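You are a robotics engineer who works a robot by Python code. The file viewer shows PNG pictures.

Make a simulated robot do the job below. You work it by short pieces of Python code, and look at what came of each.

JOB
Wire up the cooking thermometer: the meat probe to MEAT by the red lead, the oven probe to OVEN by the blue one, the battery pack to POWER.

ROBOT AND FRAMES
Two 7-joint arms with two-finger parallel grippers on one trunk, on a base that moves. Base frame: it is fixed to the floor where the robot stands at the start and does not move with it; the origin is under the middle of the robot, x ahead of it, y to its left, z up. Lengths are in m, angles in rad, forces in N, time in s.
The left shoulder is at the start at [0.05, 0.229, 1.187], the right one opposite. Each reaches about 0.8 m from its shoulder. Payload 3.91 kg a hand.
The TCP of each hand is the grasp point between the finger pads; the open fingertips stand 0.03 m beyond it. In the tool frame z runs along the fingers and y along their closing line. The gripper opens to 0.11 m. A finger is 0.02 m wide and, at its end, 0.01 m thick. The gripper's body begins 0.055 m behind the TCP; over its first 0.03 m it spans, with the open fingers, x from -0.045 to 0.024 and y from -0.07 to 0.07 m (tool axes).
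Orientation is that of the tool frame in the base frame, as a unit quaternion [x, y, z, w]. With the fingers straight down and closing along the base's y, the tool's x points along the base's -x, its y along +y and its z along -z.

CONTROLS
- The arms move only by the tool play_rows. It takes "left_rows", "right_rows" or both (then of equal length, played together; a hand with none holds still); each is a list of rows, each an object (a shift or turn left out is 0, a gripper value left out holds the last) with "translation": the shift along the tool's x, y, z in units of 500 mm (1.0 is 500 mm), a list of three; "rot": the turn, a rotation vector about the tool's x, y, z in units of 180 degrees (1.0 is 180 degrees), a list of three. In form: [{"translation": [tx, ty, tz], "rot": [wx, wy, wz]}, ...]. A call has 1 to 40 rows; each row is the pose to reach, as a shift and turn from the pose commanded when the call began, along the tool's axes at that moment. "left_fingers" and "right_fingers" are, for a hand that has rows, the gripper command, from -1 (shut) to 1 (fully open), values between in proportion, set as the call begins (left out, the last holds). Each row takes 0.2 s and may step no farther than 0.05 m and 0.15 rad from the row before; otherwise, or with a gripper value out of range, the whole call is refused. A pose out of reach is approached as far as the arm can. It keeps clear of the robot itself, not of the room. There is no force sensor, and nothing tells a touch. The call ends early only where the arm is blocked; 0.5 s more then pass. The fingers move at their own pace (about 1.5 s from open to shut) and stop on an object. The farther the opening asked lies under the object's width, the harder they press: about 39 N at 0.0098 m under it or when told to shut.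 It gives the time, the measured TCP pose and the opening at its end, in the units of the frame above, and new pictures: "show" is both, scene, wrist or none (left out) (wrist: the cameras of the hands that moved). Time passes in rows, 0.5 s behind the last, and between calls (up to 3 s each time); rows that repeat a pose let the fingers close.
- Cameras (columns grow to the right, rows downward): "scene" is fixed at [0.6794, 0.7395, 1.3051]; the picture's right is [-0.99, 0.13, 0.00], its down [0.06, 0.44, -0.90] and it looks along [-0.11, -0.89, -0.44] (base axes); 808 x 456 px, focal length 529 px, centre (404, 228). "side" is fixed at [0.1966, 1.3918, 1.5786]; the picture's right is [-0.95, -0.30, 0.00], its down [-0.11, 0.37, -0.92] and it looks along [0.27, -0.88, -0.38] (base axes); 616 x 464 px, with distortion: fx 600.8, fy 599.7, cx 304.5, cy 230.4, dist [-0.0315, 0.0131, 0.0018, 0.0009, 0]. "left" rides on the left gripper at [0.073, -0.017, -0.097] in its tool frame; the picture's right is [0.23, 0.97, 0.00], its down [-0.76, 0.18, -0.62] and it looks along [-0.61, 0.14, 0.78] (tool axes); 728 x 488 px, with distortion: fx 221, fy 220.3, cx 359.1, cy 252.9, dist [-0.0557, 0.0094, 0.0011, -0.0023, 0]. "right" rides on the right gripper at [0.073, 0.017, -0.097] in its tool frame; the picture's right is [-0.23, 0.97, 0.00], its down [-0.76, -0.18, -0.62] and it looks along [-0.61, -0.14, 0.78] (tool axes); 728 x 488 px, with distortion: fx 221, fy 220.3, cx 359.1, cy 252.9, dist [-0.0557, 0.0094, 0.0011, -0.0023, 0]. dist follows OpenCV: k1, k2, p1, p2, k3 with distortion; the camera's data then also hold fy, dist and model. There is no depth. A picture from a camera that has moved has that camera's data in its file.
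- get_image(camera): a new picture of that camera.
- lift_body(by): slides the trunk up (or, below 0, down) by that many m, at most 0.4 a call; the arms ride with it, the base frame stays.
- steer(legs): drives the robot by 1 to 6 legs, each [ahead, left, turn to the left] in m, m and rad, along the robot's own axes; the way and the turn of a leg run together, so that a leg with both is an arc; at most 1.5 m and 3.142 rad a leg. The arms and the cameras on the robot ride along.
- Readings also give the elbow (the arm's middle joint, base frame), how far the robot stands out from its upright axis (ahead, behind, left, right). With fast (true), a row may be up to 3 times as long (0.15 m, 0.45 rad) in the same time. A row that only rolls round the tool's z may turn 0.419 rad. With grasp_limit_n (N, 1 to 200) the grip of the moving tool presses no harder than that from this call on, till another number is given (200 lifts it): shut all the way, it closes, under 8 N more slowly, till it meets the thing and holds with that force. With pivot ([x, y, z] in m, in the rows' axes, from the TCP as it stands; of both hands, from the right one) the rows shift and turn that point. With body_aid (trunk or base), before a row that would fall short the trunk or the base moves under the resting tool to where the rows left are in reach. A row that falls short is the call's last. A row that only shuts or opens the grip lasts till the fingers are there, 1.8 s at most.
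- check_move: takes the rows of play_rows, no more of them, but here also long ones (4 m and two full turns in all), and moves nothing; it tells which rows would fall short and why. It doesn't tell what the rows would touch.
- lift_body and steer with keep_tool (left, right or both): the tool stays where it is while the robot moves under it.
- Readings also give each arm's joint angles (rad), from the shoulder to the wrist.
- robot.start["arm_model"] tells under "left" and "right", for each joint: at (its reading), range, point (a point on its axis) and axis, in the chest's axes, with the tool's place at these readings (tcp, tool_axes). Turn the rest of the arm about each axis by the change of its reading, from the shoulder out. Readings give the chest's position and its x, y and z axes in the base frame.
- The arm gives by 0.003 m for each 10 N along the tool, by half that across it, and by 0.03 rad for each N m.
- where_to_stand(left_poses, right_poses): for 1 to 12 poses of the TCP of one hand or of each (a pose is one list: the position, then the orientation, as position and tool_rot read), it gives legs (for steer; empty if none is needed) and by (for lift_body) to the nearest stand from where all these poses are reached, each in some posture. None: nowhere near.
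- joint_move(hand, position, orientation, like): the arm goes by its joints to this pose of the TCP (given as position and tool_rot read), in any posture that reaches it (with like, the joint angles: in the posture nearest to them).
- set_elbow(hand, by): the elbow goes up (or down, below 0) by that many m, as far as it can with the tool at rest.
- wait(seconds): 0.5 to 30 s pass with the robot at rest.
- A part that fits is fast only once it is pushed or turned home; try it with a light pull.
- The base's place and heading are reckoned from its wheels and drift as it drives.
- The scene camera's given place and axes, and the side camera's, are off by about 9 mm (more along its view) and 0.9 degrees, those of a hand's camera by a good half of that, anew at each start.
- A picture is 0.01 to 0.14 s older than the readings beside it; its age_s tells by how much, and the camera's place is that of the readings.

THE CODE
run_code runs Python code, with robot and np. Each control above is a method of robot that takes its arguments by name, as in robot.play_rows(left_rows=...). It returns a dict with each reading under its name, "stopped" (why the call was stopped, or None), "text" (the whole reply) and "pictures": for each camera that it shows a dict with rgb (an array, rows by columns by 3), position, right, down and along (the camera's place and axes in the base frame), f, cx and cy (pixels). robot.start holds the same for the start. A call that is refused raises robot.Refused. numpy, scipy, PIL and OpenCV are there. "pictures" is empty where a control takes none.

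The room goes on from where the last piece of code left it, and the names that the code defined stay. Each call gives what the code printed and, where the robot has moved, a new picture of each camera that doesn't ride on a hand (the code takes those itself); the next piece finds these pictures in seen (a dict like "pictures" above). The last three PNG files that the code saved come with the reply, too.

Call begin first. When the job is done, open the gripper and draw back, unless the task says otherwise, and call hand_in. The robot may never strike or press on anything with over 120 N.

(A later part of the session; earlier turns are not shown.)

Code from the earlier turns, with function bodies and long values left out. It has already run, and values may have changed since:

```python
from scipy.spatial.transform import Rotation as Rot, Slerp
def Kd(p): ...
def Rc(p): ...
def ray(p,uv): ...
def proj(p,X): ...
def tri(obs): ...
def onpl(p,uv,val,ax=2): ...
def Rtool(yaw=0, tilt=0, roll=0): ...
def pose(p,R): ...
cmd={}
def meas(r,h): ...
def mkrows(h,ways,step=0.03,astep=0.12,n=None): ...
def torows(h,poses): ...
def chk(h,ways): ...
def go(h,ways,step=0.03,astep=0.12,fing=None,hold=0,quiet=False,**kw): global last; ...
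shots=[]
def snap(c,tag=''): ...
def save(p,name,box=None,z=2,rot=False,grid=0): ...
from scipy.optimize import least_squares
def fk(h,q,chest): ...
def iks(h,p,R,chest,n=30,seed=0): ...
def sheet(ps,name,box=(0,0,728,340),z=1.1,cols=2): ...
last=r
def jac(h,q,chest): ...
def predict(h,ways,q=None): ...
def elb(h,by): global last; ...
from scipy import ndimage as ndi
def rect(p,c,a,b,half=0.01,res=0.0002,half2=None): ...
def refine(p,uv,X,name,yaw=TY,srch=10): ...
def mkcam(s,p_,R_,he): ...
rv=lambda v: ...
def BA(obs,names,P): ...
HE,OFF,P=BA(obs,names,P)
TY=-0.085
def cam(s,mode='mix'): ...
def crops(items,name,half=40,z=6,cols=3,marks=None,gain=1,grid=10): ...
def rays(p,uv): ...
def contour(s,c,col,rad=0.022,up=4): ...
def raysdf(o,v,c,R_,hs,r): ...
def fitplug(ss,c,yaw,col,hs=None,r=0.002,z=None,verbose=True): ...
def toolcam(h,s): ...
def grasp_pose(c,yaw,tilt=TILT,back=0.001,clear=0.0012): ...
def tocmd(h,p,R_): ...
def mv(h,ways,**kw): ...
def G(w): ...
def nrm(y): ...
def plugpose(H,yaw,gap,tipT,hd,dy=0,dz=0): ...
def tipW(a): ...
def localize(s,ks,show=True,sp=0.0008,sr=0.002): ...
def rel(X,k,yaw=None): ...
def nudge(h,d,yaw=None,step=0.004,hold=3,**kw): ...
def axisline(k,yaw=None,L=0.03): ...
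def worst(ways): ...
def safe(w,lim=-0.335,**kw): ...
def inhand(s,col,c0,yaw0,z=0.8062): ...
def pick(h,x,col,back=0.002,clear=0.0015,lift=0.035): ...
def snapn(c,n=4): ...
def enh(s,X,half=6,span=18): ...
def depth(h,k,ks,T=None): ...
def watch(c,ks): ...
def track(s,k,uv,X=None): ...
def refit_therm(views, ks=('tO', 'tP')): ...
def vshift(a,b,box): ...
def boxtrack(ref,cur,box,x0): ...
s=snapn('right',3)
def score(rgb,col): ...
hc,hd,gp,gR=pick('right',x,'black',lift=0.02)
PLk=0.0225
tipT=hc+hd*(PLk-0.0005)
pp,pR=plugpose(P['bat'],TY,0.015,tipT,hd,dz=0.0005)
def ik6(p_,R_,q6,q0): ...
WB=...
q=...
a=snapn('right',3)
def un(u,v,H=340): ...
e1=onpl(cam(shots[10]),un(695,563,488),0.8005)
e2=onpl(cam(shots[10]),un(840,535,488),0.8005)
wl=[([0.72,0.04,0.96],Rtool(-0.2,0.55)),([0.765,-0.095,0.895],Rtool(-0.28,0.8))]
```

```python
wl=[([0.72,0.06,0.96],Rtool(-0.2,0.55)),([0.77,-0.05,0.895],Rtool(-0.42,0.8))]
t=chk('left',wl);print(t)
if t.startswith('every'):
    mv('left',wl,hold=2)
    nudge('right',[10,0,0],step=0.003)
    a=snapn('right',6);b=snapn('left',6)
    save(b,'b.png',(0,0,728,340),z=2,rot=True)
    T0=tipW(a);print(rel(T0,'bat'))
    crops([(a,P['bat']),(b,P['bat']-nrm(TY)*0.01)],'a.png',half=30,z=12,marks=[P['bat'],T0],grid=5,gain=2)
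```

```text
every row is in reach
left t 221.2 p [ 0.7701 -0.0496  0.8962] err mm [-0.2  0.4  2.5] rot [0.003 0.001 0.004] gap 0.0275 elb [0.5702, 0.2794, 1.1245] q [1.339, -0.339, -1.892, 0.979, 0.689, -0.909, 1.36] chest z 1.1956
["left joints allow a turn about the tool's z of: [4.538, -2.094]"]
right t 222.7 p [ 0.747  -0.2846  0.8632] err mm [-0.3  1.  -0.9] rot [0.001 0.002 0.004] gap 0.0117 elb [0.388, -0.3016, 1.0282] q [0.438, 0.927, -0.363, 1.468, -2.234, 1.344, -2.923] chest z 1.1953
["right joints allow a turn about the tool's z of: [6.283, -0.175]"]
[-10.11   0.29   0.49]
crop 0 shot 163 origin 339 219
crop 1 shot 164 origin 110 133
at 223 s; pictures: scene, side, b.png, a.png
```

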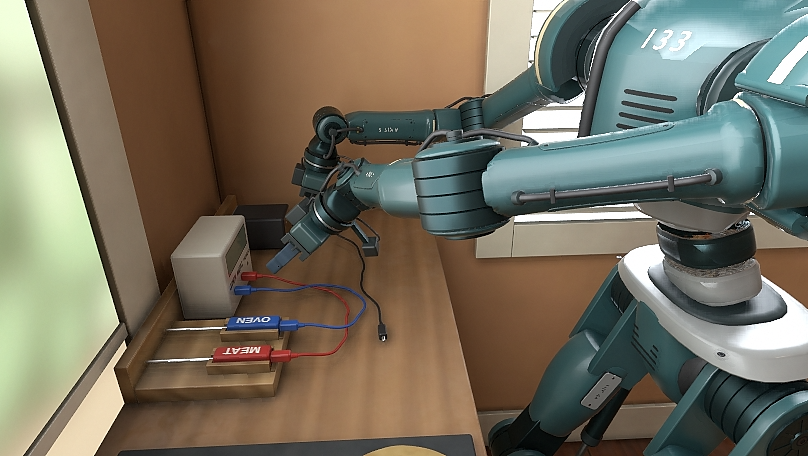

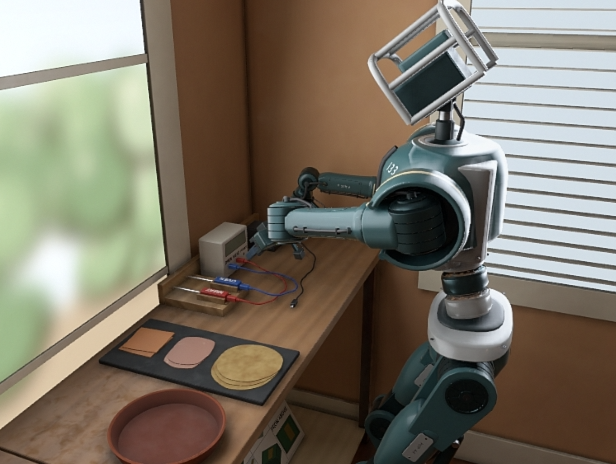

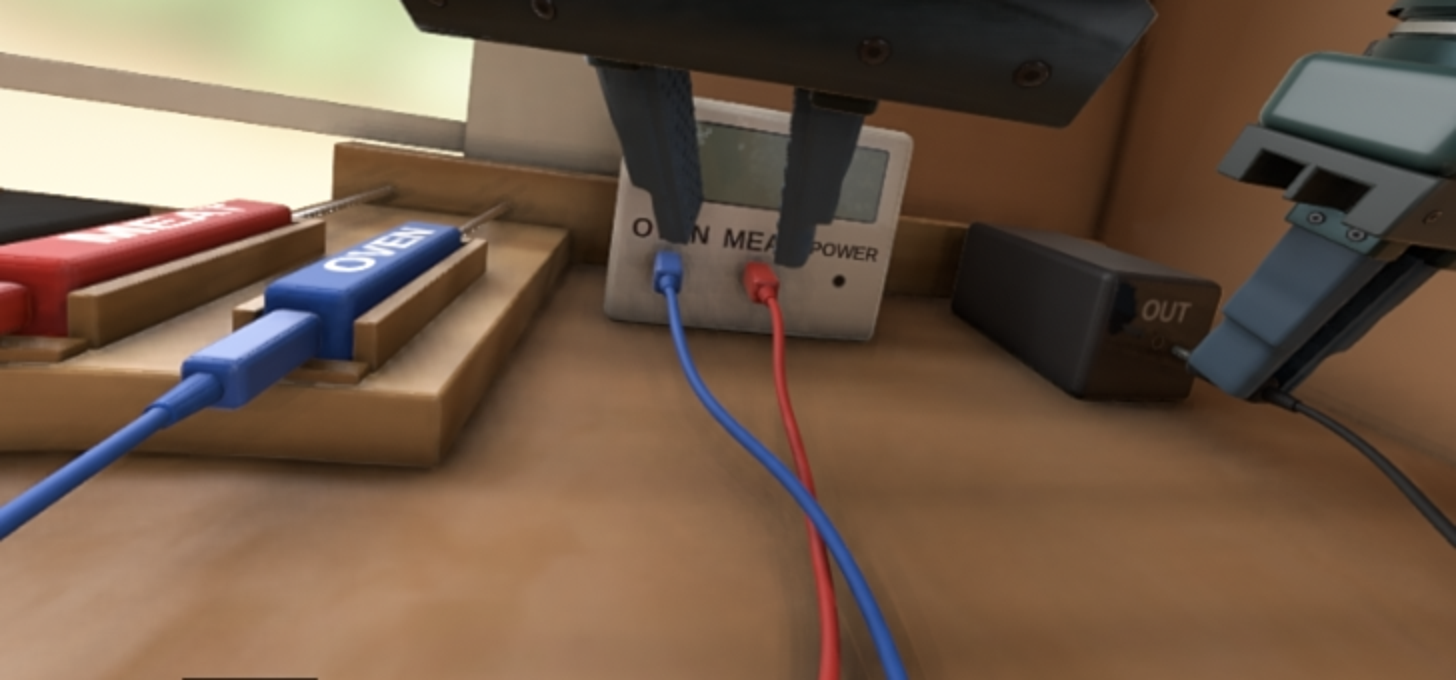

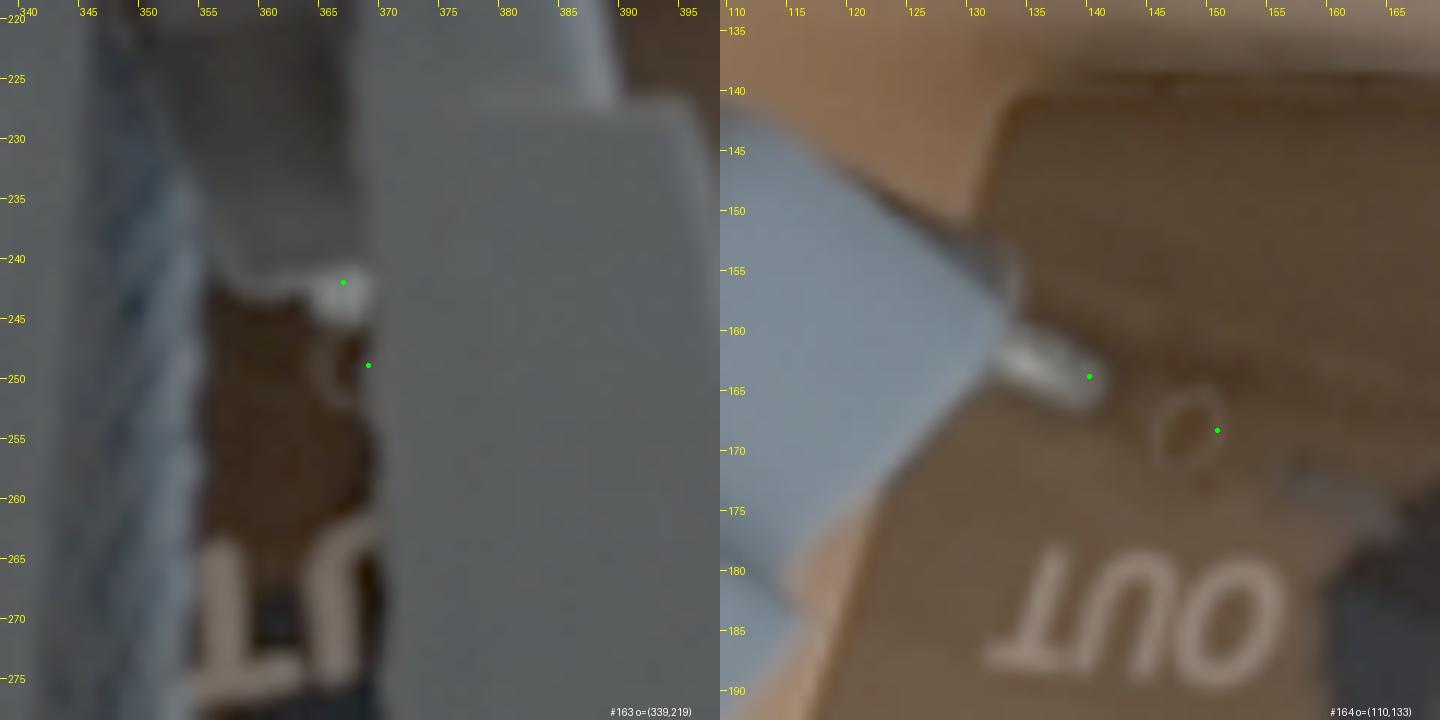

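```python
nudge('right',[6,-0.1,0],step=0.002)
a=snapn('right',6);b=snapn('left',6)
crops([(a,(366,248)),(b,(143,166))],'a.png',half=22,z=16,grid=5,gain=2)
```

```text
right t 224.2 p [ 0.7532 -0.2865  0.8633] err mm [-0.  -0.2 -0.8] rot [0.001 0.002 0.004] gap 0.0117 elb [0.392, -0.3015, 1.0279] q [0.464, 0.915, -0.374, 1.44, -2.238, 1.344, -2.936] chest z 1.1953
["right joints allow a turn about the tool's z of: [6.283, -0.175]"]
crop 0 shot 165 origin 344 226
crop 1 shot 166 origin 121 144
at 224 s; pictures: scene, side, a.png
```

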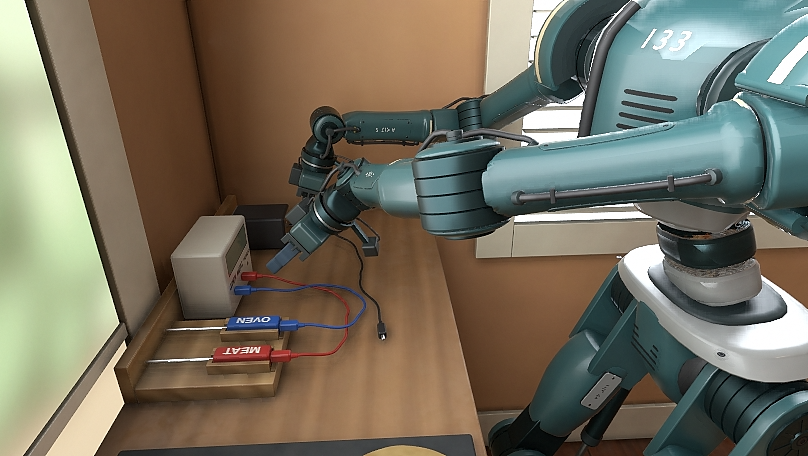

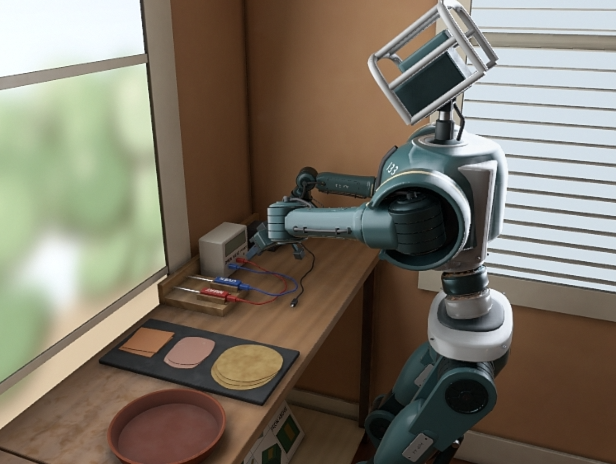

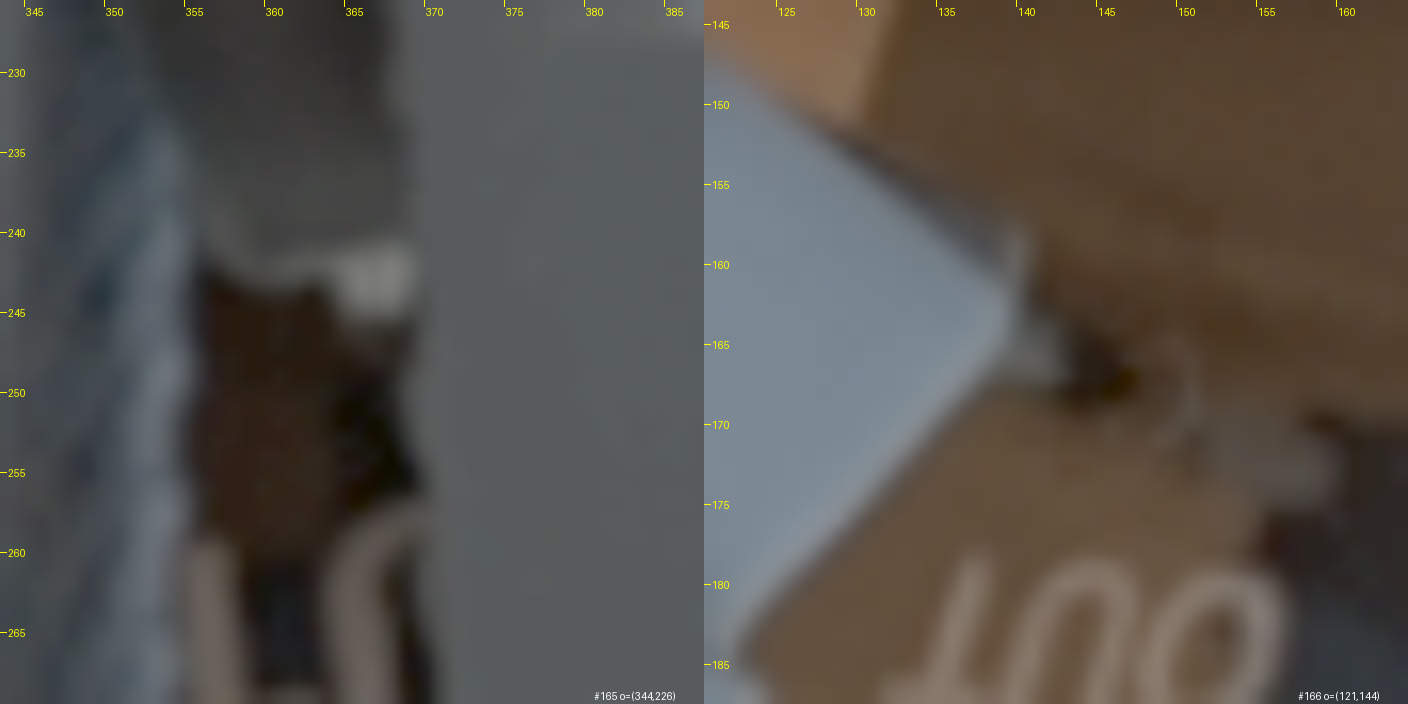

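```python
def face_reg(s,ref,k,yaw,yr,zr,mask=None):
    # in-plane shift (mm; along picture-right of the face, and up) of the face pattern in s against ref; returns socket pixel in s
    a_=nrm(yaw-np.pi/2);b_=np.array([0,0,1.]);Y,Z=np.meshgrid(np.arange(*yr,0.3)*1e-3,np.arange(*zr,0.3)*1e-3);X=P[k]+Y[...,None]*a_+Z[...,None]*b_
    def samp(sh,X):
        uv=proj(cam(sh),X.reshape(-1,3));g=sh.get('f32',sh['rgb']).astype(float)[...,0];w=ndi.map_coordinates(g,[uv[:,1],uv[:,0]],order=3);return (w-w.mean())/w.std()
    t=samp(ref,X);f=lambda d:samp(s,X+(d[0]*a_+d[1]*b_)*1e-3)-t
    d=min([np.array([i,j])*.7 for i in range(-4,5) for j in range(-4,5)],key=lambda d:(f(d)**2).sum());r=least_squares(f,d+.01)
    H=P[k]+(r.x[0]*a_+r.x[1]*b_)*1e-3;return H,r.x,np.mean(r.fun**2)
for s_ in [shots[163],a]:
    H,d,c=face_reg(s_,shots[10],'bat',TY,(3.5,10.5),(8,20));print(d,c,proj(cam(s_),H),'tip rel',np.round((tipW(s_)-H)@rv([0,0,TY])*1e3,2))
```

```text
[-0.4553  0.6044] 0.05377254822125154 [[369.82   249.4521]] tip rel [-10.11  -0.17  -0.11]
[-0.8082  0.6743] 0.07466109598091203 [[369.7857 244.8134]] tip rel [-3.95 -1.25 -0.13]
at 224 s; pictures: none, as the robot has not moved
```

```python
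nudge('right',[0,1.0,0.1])
a=snapn('right',6);b=snapn('left',6)
H,d,c=face_reg(a,shots[10],'bat',TY,(4,10.5),(8,20));print(d,c,proj(cam(a),H),'tip rel',np.round((tipW(a)-H)@rv([0,0,TY])*1e3,2))
crops([(a,(366,248)),(b,(143,166))],'a.png',half=22,z=16,grid=5,gain=2)
```

```text
right t 225.1 p [ 0.7528 -0.2851  0.8634] err mm [-0.5  0.2 -0.8] rot [0.001 0.002 0.004] gap 0.0117 elb [0.3933, -0.2987, 1.0288] q [0.464, 0.913, -0.375, 1.442, -2.239, 1.346, -2.934] chest z 1.1953
["right joints allow a turn about the tool's z of: [6.283, -0.175]"]
[-0.9613  0.662 ] 0.07290648427451638 [[368.4959 245.1299]] tip rel [-4.2  -0.22 -0.02]
crop 0 shot 167 origin 344 226
crop 1 shot 168 origin 121 144
at 225 s; pictures: scene, side, a.png
```

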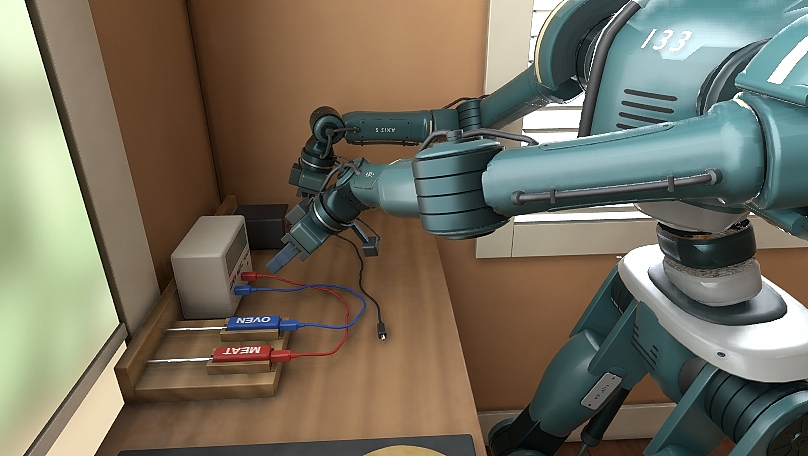

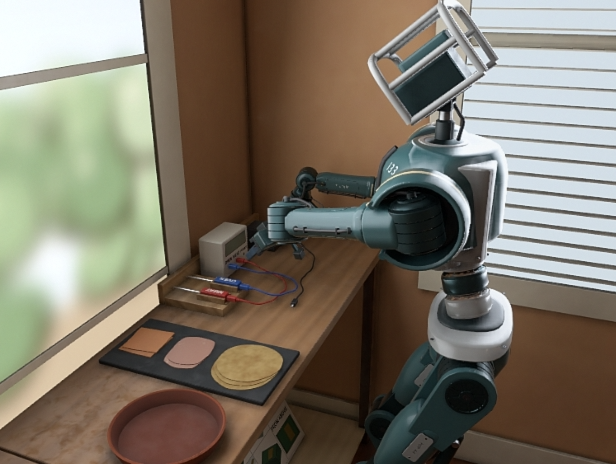

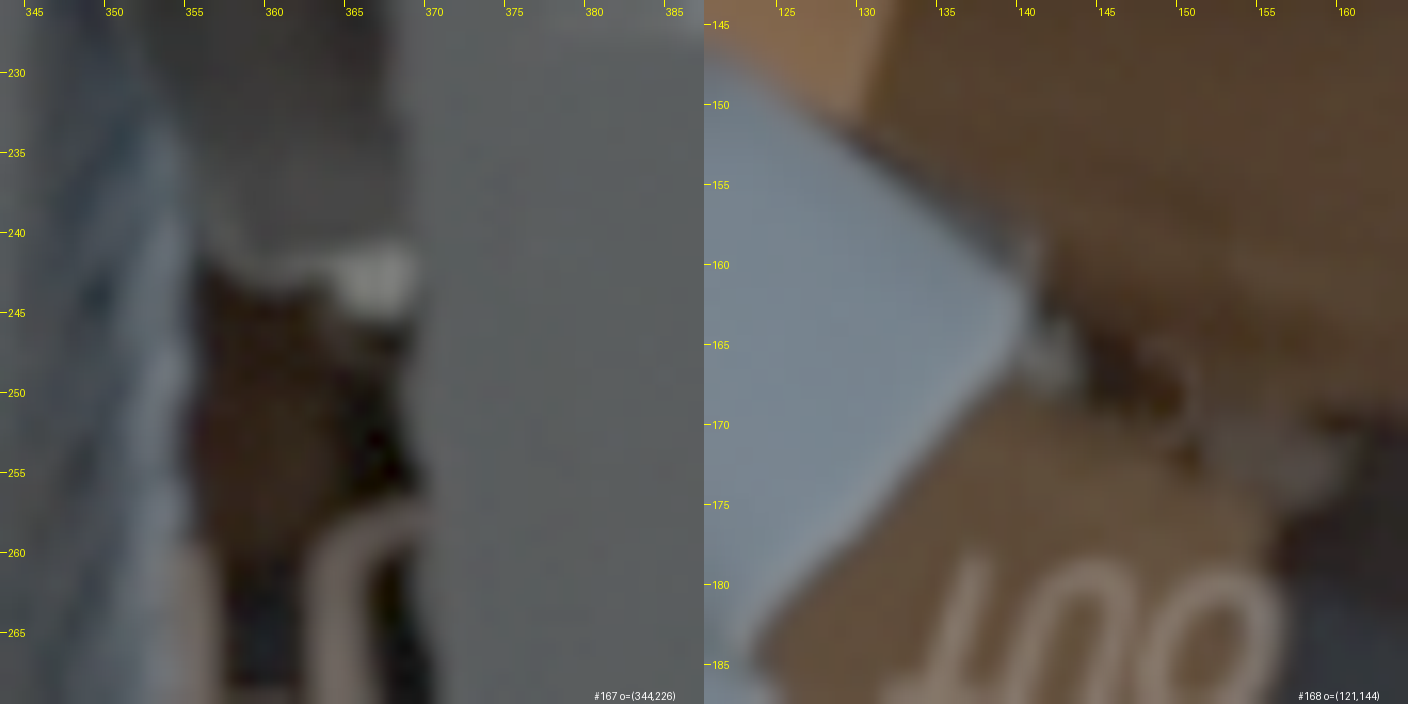

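```python
eref=a;bref=b;es=np.zeros(2);sh=np.zeros(2);log=[]
def bstep(d):
    global es,sh
    nudge('right',[d,0,0],step=0.0015)
    a=snapn('right',4);b=snapn('left',2);es=boxtrack(eref,a,(361,254,368,274),es);sh=boxtrack(bref,b,(140,178,158,191),sh);print('    letters',np.round(es,2),'battery px',np.round(sh,2));log.append((a,b))
for d in [4,3,3]: bstep(d)
crops([(a,(364,250)) for a,b in log]+[(b,(148,170)) for a,b in log],'a.png',half=28,z=8,cols=len(log),gain=2)
```

```text
right t 226.4 p [ 0.7558 -0.2851  0.8622] err mm [-1.5  0.5 -2. ] rot [-0.002  0.006 -0.   ] gap 0.0117 elb [0.3983, -0.2976, 1.0286] q [0.48, 0.906, -0.382, 1.426, -2.241, 1.349, -2.939] chest z 1.1953
["right joints allow a turn about the tool's z of: [6.283, -0.175]"]
    letters [-0.84 -1.78] battery px [0.31 0.08]
right t 227.5 p [ 0.7583 -0.2857  0.8633] err mm [-2.   0.2 -0.9] rot [-0.002  0.006 -0.   ] gap 0.0117 elb [0.3995, -0.2962, 1.0303] q [0.49, 0.901, -0.387, 1.414, -2.243, 1.351, -2.946] chest z 1.1953
["right joints allow a turn about the tool's z of: [6.283, -0.175]"]
    letters [-1.32 -3.11] battery px [ 0.51 -0.01]
right t 228.6 p [ 0.7592 -0.286   0.8631] err mm [-4.1  0.1 -1.1] rot [-0.     0.012  0.004] gap 0.0117 elb [0.401, -0.2938, 1.0293] q [0.504, 0.894, -0.394, 1.4, -2.244, 1.356, -2.95] chest z 1.1951
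["right joints allow a turn about the tool's z of: [6.283, -0.175]"]
    letters [-1.77 -4.03] battery px [1.51 0.15]
crop 0 shot 169 origin 336 222
crop 1 shot 171 origin 336 222
crop 2 shot 173 origin 336 222
crop 3 shot 170 origin 120 142
crop 4 shot 172 origin 120 142
crop 5 shot 174 origin 120 142
at 229 s; pictures: scene, side, a.png
```

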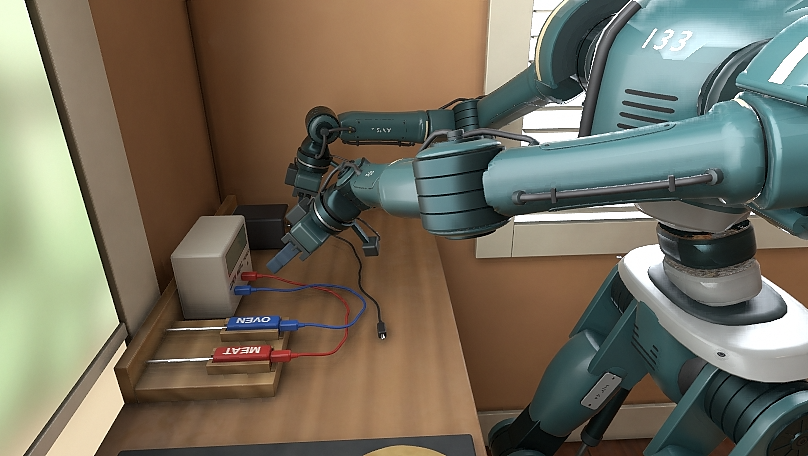

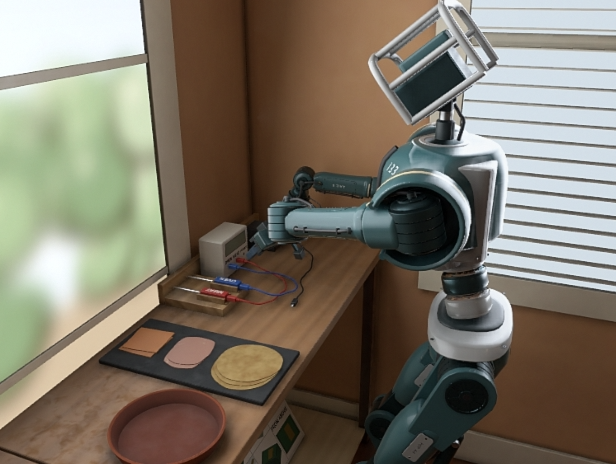

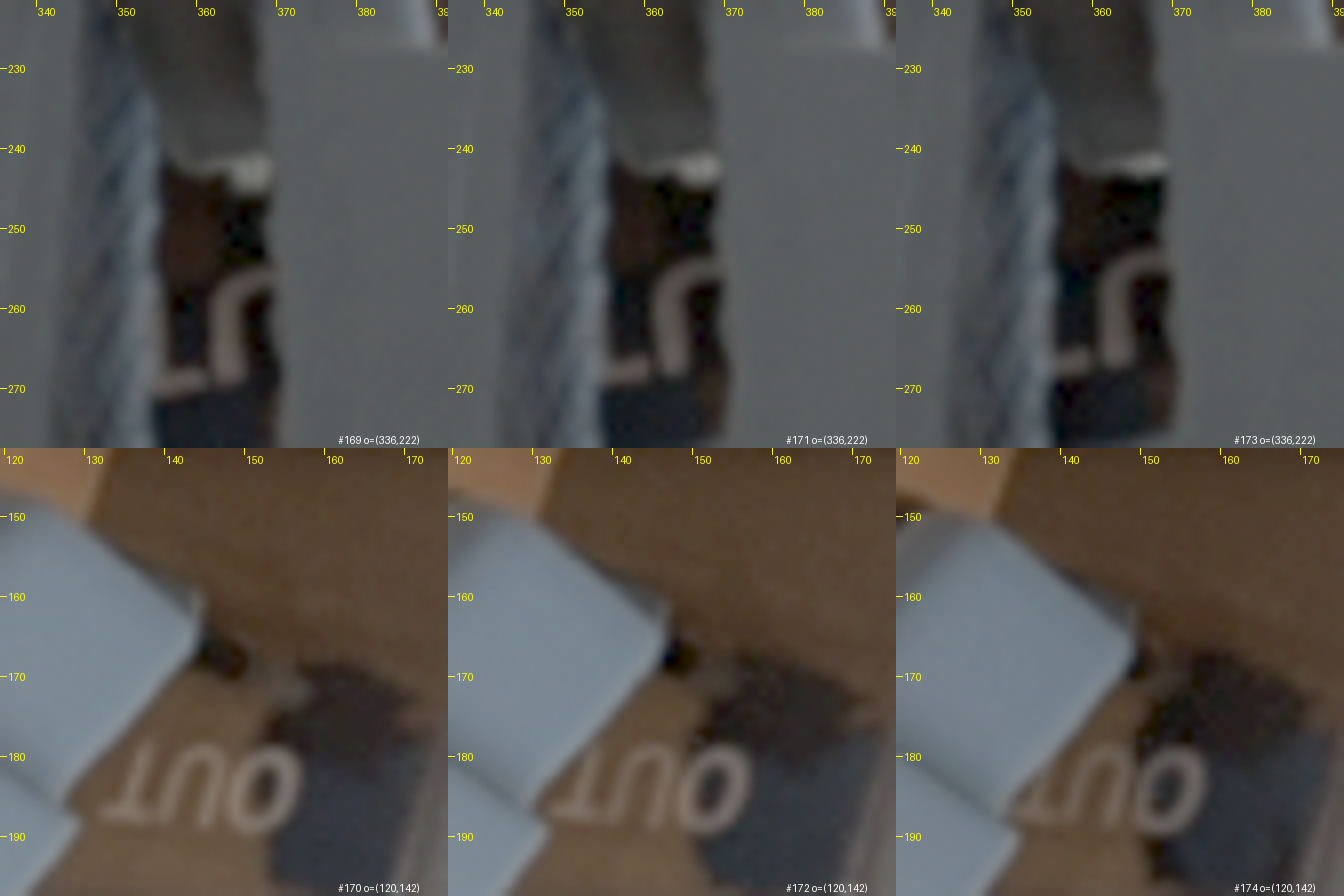

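```python
log=[]
for d in [2,2,2,2]:
    bstep(d)
    if (meas(last,'right')[0]-cmd['right'][0])[0]<-0.007: break
crops([(a,(364,250)) for a,b in log]+[(b,(152,170)) for a,b in log],'a.png',half=28,z=8,cols=len(log),gain=2)
```

```text
right t 229.7 p [ 0.7614 -0.2863  0.8631] err mm [-3.9 -0.  -1.1] rot [-0.     0.012  0.004] gap 0.0117 elb [0.4081, -0.2959, 1.0295] q [0.511, 0.89, -0.396, 1.391, -2.244, 1.356, -2.955] chest z 1.1951
["right joints allow a turn about the tool's z of: [6.283, 0.0]"]
    letters [-1.82 -4.4 ] battery px [2.76 0.65]
right t 230.8 p [ 0.7632 -0.2855  0.8635] err mm [-4.1  0.9 -0.7] rot [-0.002  0.012  0.002] gap 0.0117 elb [0.4086, -0.2942, 1.0303] q [0.52, 0.885, -0.401, 1.382, -2.25, 1.358, -2.957] chest z 1.1951
["right joints allow a turn about the tool's z of: [6.283, 0.0]"]
    letters [-1.96 -4.62] battery px [4.57 1.46]
right t 231.9 p [ 0.7663 -0.2858  0.8626] err mm [-3.   0.8 -1.6] rot [-0.     0.008  0.004] gap 0.0117 elb [0.4074, -0.2895, 1.0293] q [0.529, 0.88, -0.403, 1.37, -2.25, 1.351, -2.964] chest z 1.1951
["right joints allow a turn about the tool's z of: [6.283, 0.0]"]
    letters [-1.93 -4.68] battery px [7.19 2.89]
right t 233.0 p [ 0.7693 -0.2868  0.8637] err mm [-2.  -0.  -0.5] rot [-0.     0.008  0.004] gap 0.0117 elb [0.4095, -0.2898, 1.0311] q [0.539, 0.874, -0.408, 1.358, -2.253, 1.351, -2.969] chest z 1.1951
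["right joints allow a turn about the tool's z of: [6.283, 0.0]"]
    letters [-1.96 -4.73] battery px [9.31 3.89]
crop 0 shot 175 origin 336 222
crop 1 shot 177 origin 336 222
crop 2 shot 179 origin 336 222
crop 3 shot 181 origin 336 222
crop 4 shot 176 origin 124 142
crop 5 shot 178 origin 124 142
crop 6 shot 180 origin 124 142
crop 7 shot 182 origin 124 142
at 233 s; pictures: scene, side, a.png
```

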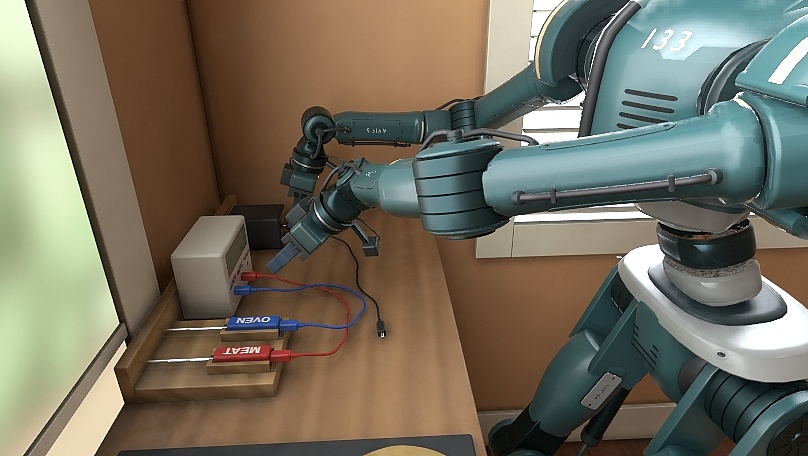

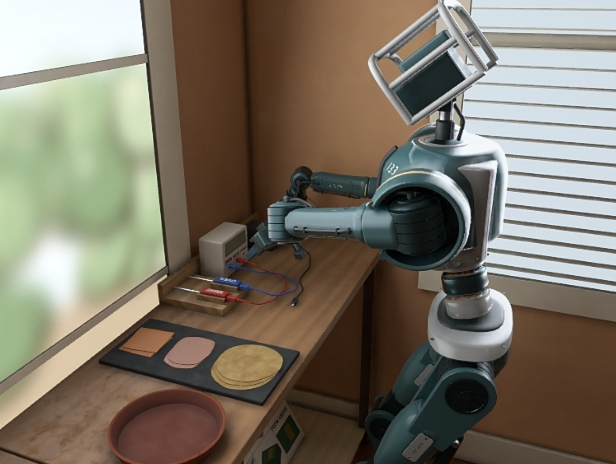

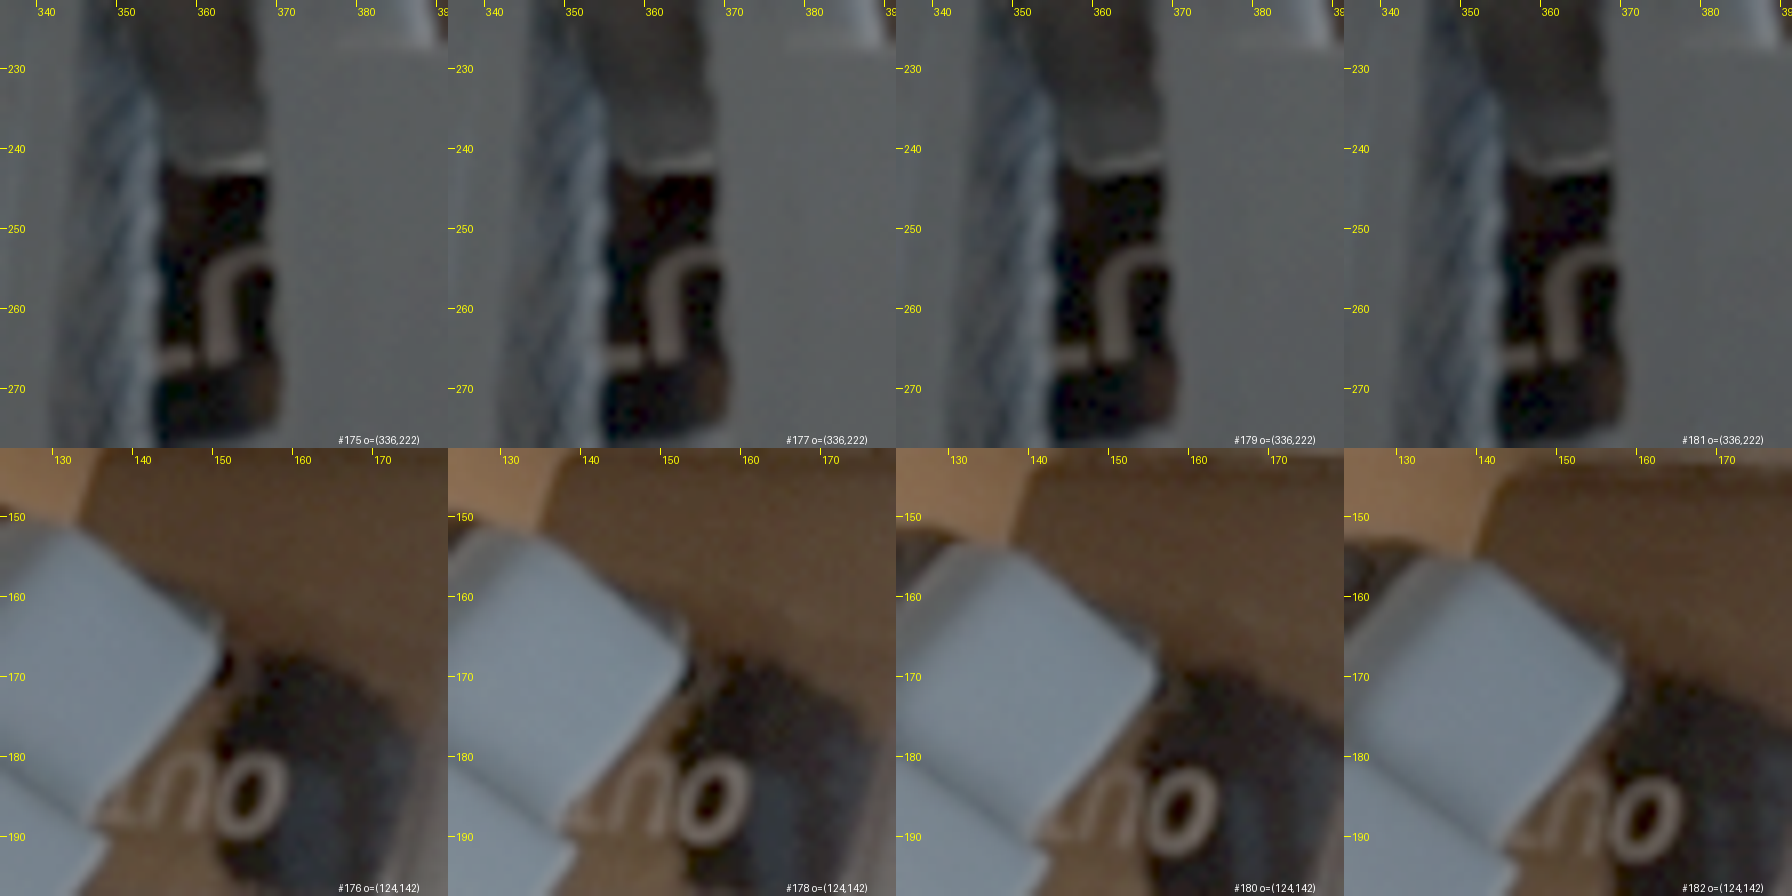

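```python
n_=nrm(TY)
print('bat rear',onpl(cam(shots[164]),un(953,312),0.8005)@n_,'rail foot',onpl(cam(shots[164]),un(920,297),0.8)@n_, onpl(cam(shots[97]),un(930,250),0.8)@n_,'bat rear',onpl(cam(shots[97]),un(1000,245),0.8005)@n_,'face',P['bat']@n_)
save(log[-1][1],'a.png',(100,110,330,260),6,rot=True)
```

```text
bat rear 0.9172973560993453 rail foot 0.9436673487308743 0.9382447032348624 bat rear 0.9284542356154758 face 0.8115774280158086
at 233 s; pictures: a.png
```

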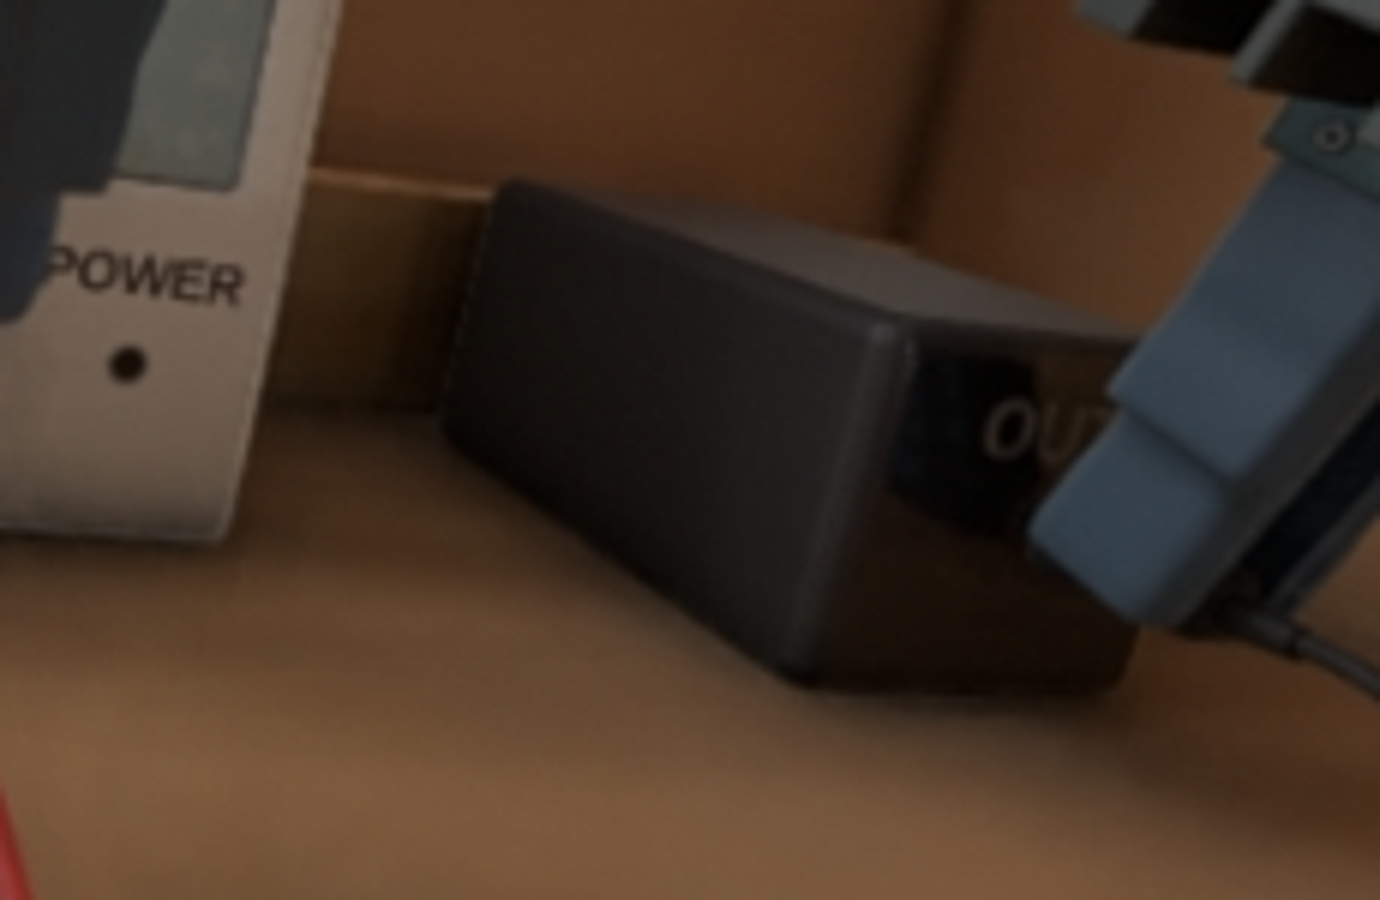

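```python
log=[];bref2=shots[182];sh=np.zeros(2)
def bstep(d):
    global es,sh
    nudge('right',[d,0,0],step=0.0015)
    a=snapn('right',4);b=snapn('left',2);es=boxtrack(eref,a,(362,254,368,274),es);sh=boxtrack(bref2,b,(150,180,168,195),sh+[1,.4]);print('    letters',np.round(es,2),'battery px',np.round(sh,2));log.append((a,b))
for d in [3,3,3,3,3]:
    bstep(d)
    if (meas(last,'right')[0]-cmd['right'][0])[0]<-0.005 or es[1]<-6: break
crops([(a,(364,250)) for a,b in log]+[(b,(162,175)) for a,b in log],'a.png',half=28,z=6,cols=len(log),gain=2)
```

```text
right t 234.1 p [ 0.7709 -0.2868  0.8626] err mm [-3.4  0.2 -1.6] rot [0.    0.008 0.002] gap 0.0117 elb [0.4133, -0.2936, 1.0291] q [0.55, 0.866, -0.414, 1.346, -2.257, 1.351, -2.972] chest z 1.1951
["right joints allow a turn about the tool's z of: [6.283, 0.0]"]
    letters [-1.99 -4.81] battery px [3.34 1.24]
right t 235.2 p [ 0.7748 -0.2867  0.8641] err mm [-2.4  0.6 -0.1] rot [0.    0.008 0.002] gap 0.0117 elb [0.4183, -0.2876, 1.0281] q [0.564, 0.86, -0.417, 1.33, -2.258, 1.351, -2.979] chest z 1.1951
["right joints allow a turn about the tool's z of: [6.283, 0.0]"]
    letters [-2.07 -4.89] battery px [5.91 2.43]
right t 236.3 p [ 0.7787 -0.288   0.864 ] err mm [-1.5 -0.4 -0.2] rot [-0.     0.006  0.002] gap 0.0117 elb [0.4202, -0.2848, 1.0277] q [0.576, 0.852, -0.424, 1.312, -2.262, 1.349, -2.986] chest z 1.1951
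["right joints allow a turn about the tool's z of: [6.283, 0.0]"]
    letters [-2.18 -5.12] battery px [8.57 3.65]
right t 237.4 p [ 0.7825 -0.2879  0.8645] err mm [-0.7 -0.1  0.3] rot [0.002 0.012 0.002] gap 0.0117 elb [0.4229, -0.2829, 1.0289] q [0.592, 0.845, -0.429, 1.295, -2.264, 1.351, -2.993] chest z 1.1957
["right joints allow a turn about the tool's z of: [6.283, 0.0]"]
    letters [-2.18 -5.35] battery px [11.35  4.84]
right t 238.5 p [ 0.783  -0.2877  0.8642] err mm [-3.2  0.4 -0. ] rot [0.002 0.012 0.002] gap 0.0117 elb [0.4225, -0.2859, 1.0323] q [0.609, 0.85, -0.457, 1.283, -2.25, 1.342, -2.99] chest z 1.1959
["right joints allow a turn about the tool's z of: [6.283, 0.0]"]
    letters [-2.24 -5.42] battery px [12.4   5.21]
crop 0 shot 183 origin 336 222
crop 1 shot 185 origin 336 222
crop 2 shot 187 origin 336 222
crop 3 shot 189 origin 336 222
crop 4 shot 191 origin 336 222
crop 5 shot 184 origin 134 147
crop 6 shot 186 origin 134 147
crop 7 shot 188 origin 134 147
crop 8 shot 190 origin 134 147
crop 9 shot 192 origin 134 147
at 239 s; pictures: scene, side, a.png
```

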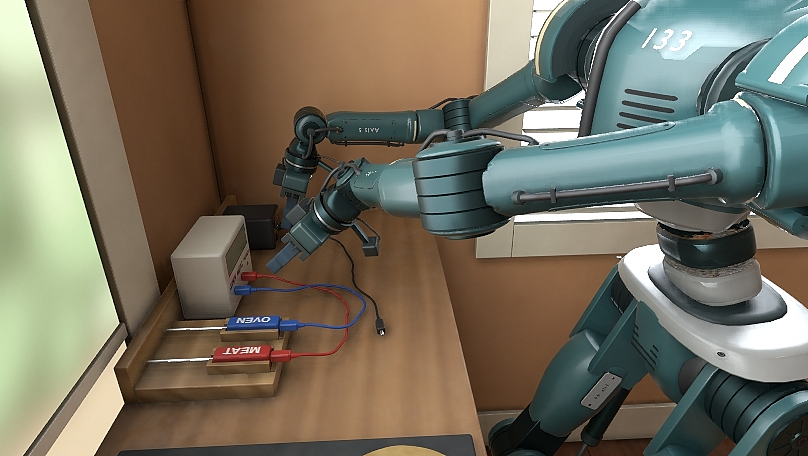

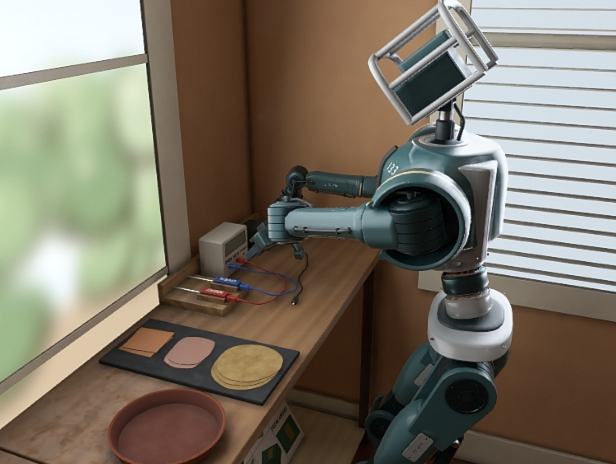

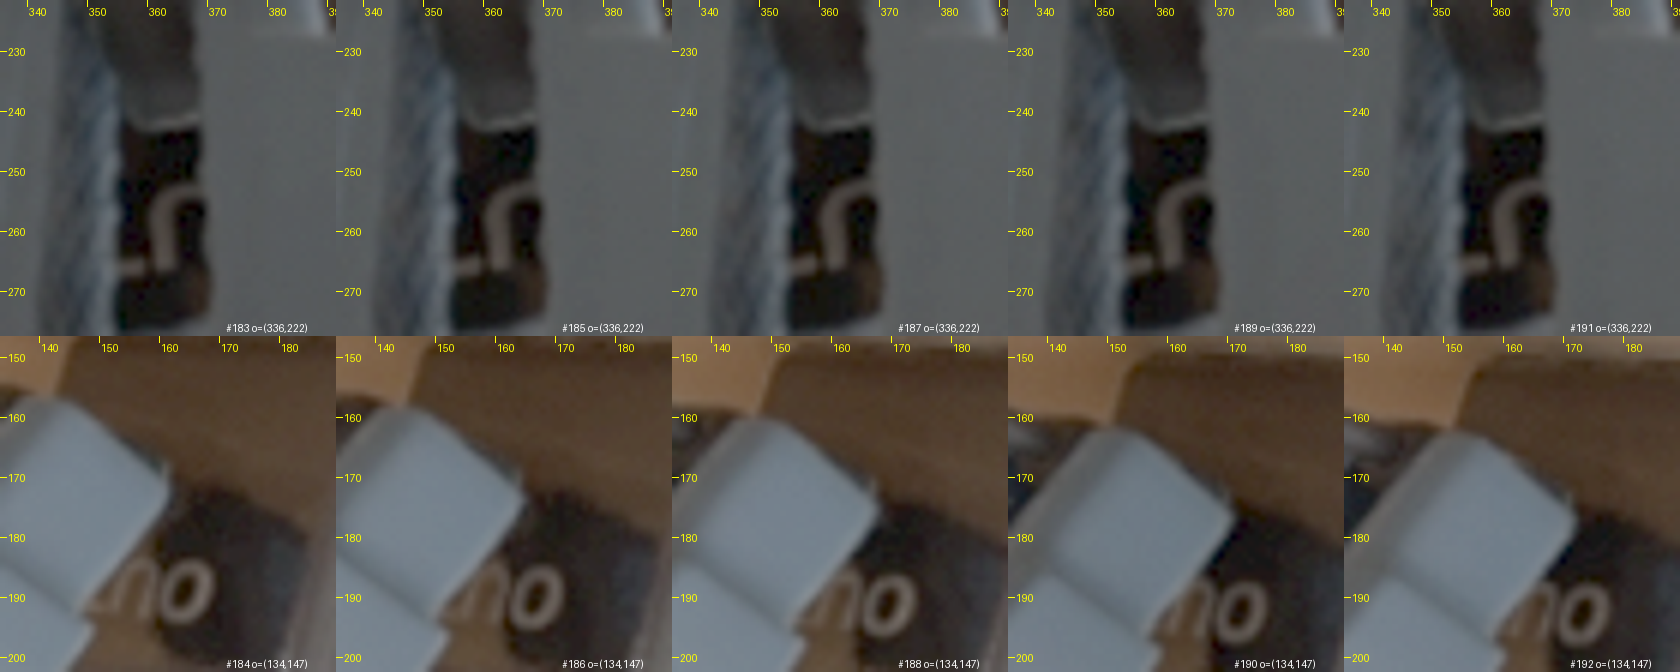

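```python
log=[]
for d in [2,2,2,2]:
    e0=es.copy();bstep(d)
    if (meas(last,'right')[0]-cmd['right'][0])[0]<-0.007 or sh[0]>17: break
crops([(a,(364,250)) for a,b in log]+[(b,(172,180)) for a,b in log],'a.png',half=28,z=7,cols=len(log),gain=2)
```

```text
right t 239.6 p [ 0.7848 -0.2876  0.8632] err mm [-3.4  0.6 -1. ] rot [0.    0.014 0.002] gap 0.0117 elb [0.4273, -0.2847, 1.032] q [0.616, 0.846, -0.461, 1.274, -2.253, 1.346, -2.991] chest z 1.1959
["right joints allow a turn about the tool's z of: [6.283, 0.0]"]
    letters [-2.67 -6.22] battery px [12.66  5.11]
right t 240.7 p [ 0.7865 -0.2895  0.8639] err mm [-3.7 -1.1 -0.3] rot [0.    0.012 0.002] gap 0.0117 elb [0.4279, -0.2846, 1.0346] q [0.623, 0.841, -0.464, 1.264, -2.255, 1.344, -2.995] chest z 1.1957
["right joints allow a turn about the tool's z of: [6.283, 0.0]"]
    letters [-3.31 -7.65] battery px [12.91  5.12]
right t 241.8 p [ 0.7867 -0.2895  0.8641] err mm [-5.5 -0.9 -0.1] rot [-0.002  0.018  0.002] gap 0.0117 elb [0.4314, -0.282, 1.0318] q [0.63, 0.838, -0.468, 1.257, -2.255, 1.349, -2.997] chest z 1.1957
["right joints allow a turn about the tool's z of: [6.283, 0.0]"]
    letters [-3.33 -7.7 ] battery px [13.3   4.91]
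right t 242.9 p [ 0.7869 -0.2895  0.8642] err mm [-7.3 -0.8 -0. ] rot [-0.003  0.024 -0.003] gap 0.0117 elb [0.4322, -0.2814, 1.0338] q [0.637, 0.834, -0.469, 1.248, -2.255, 1.354, -3.0] chest z 1.1955
["right joints allow a turn about the tool's z of: [6.283, 0.0]"]
    letters [-3.39 -7.8 ] battery px [13.65  4.69]
crop 0 shot 193 origin 336 222
crop 1 shot 195 origin 336 222
crop 2 shot 197 origin 336 222
crop 3 shot 199 origin 336 222
crop 4 shot 194 origin 144 152
crop 5 shot 196 origin 144 152
crop 6 shot 198 origin 144 152
crop 7 shot 200 origin 144 152
at 243 s; pictures: scene, side, a.png
```

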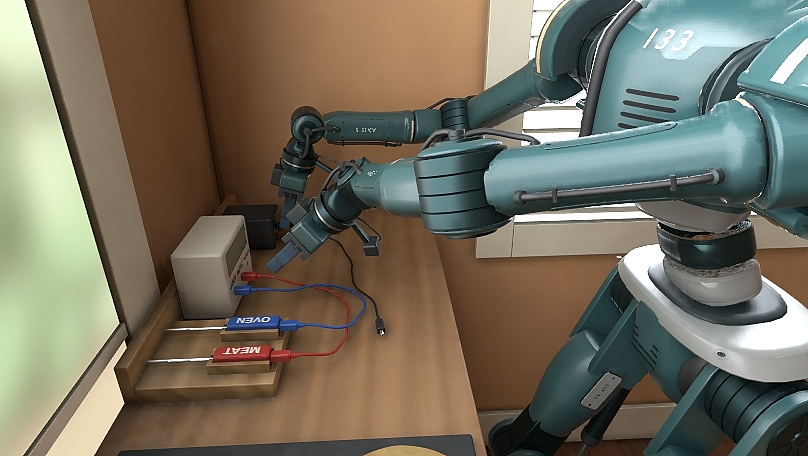

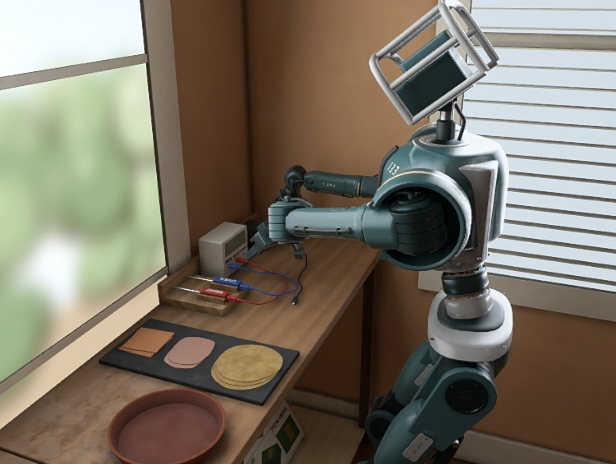

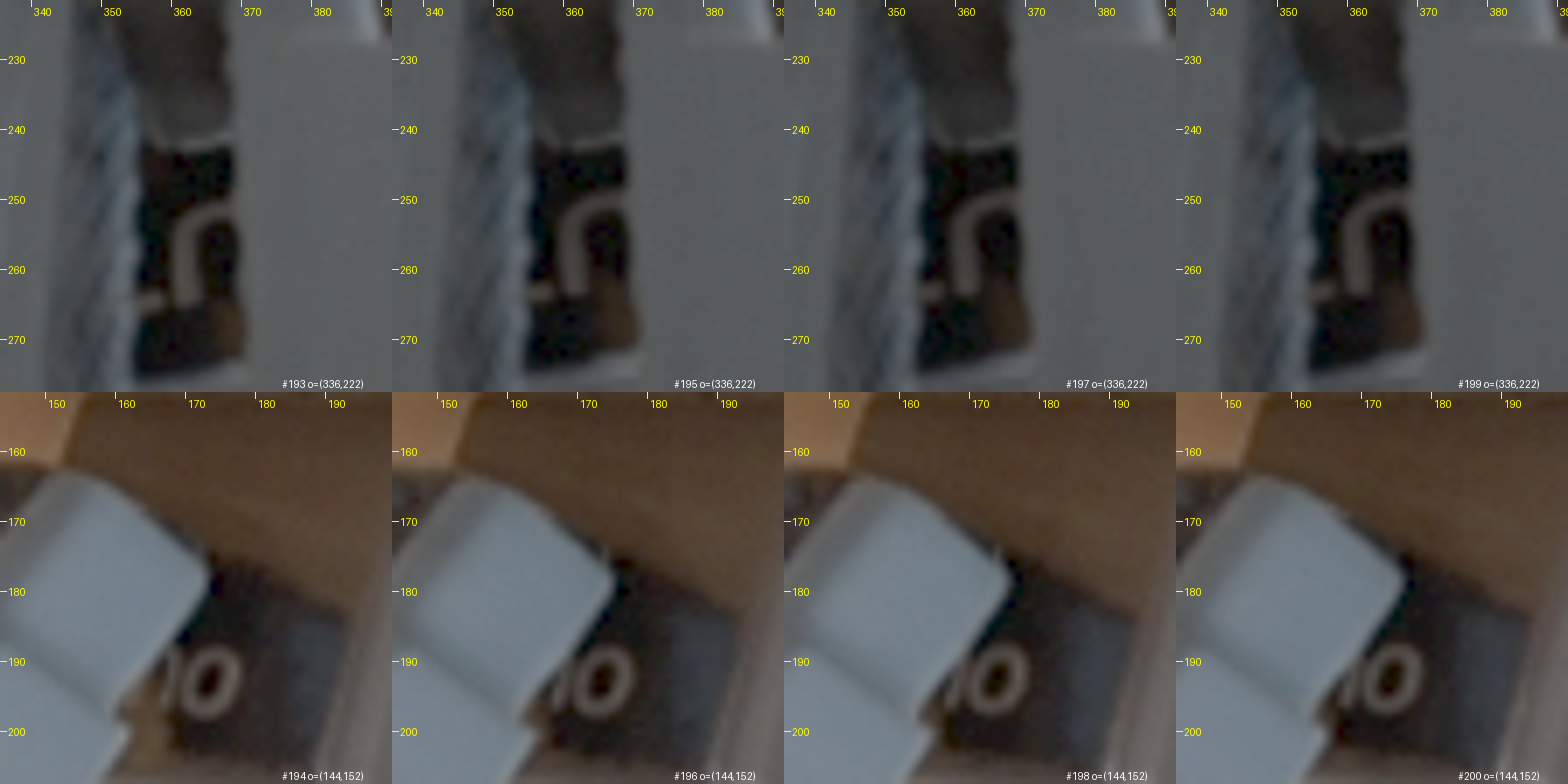

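```python
def bstep(d):
    global es,sh
    nudge('right',[d,0,0],step=0.0015)
    a=snapn('right',4);b=snapn('left',2);es=boxtrack(eref,a,(362,254,368,274),es);sh=boxtrack(bref2,b,(154,180,168,195),sh);print('    letters',np.round(es,2),'battery px',np.round(sh,2));log.append((a,b))
for d in [-7,-1.5]: bstep(d)
```

```text
right t 244.6 p [ 0.7865 -0.2895  0.8638] err mm [-0.7 -1.4 -0.4] rot [-0.001  0.008 -0.002] gap 0.0117 elb [0.4277, -0.2842, 1.0348] q [0.618, 0.846, -0.464, 1.274, -2.253, 1.337, -2.988] chest z 1.1963
["right joints allow a turn about the tool's z of: [6.283, 0.0]"]
    letters [-3.31 -7.64] battery px [12.26  5.16]
right t 245.5 p [ 0.7863 -0.2896  0.8636] err mm [ 0.6 -1.6 -0.6] rot [-0.002  0.004  0.002] gap 0.0117 elb [0.4269, -0.2853, 1.0355] q [0.613, 0.852, -0.463, 1.279, -2.251, 1.332, -2.988] chest z 1.1963
["right joints allow a turn about the tool's z of: [6.283, 0.0]"]
    letters [-3.21 -7.59] battery px [11.9  5.3]
at 246 s; pictures: scene, side
```

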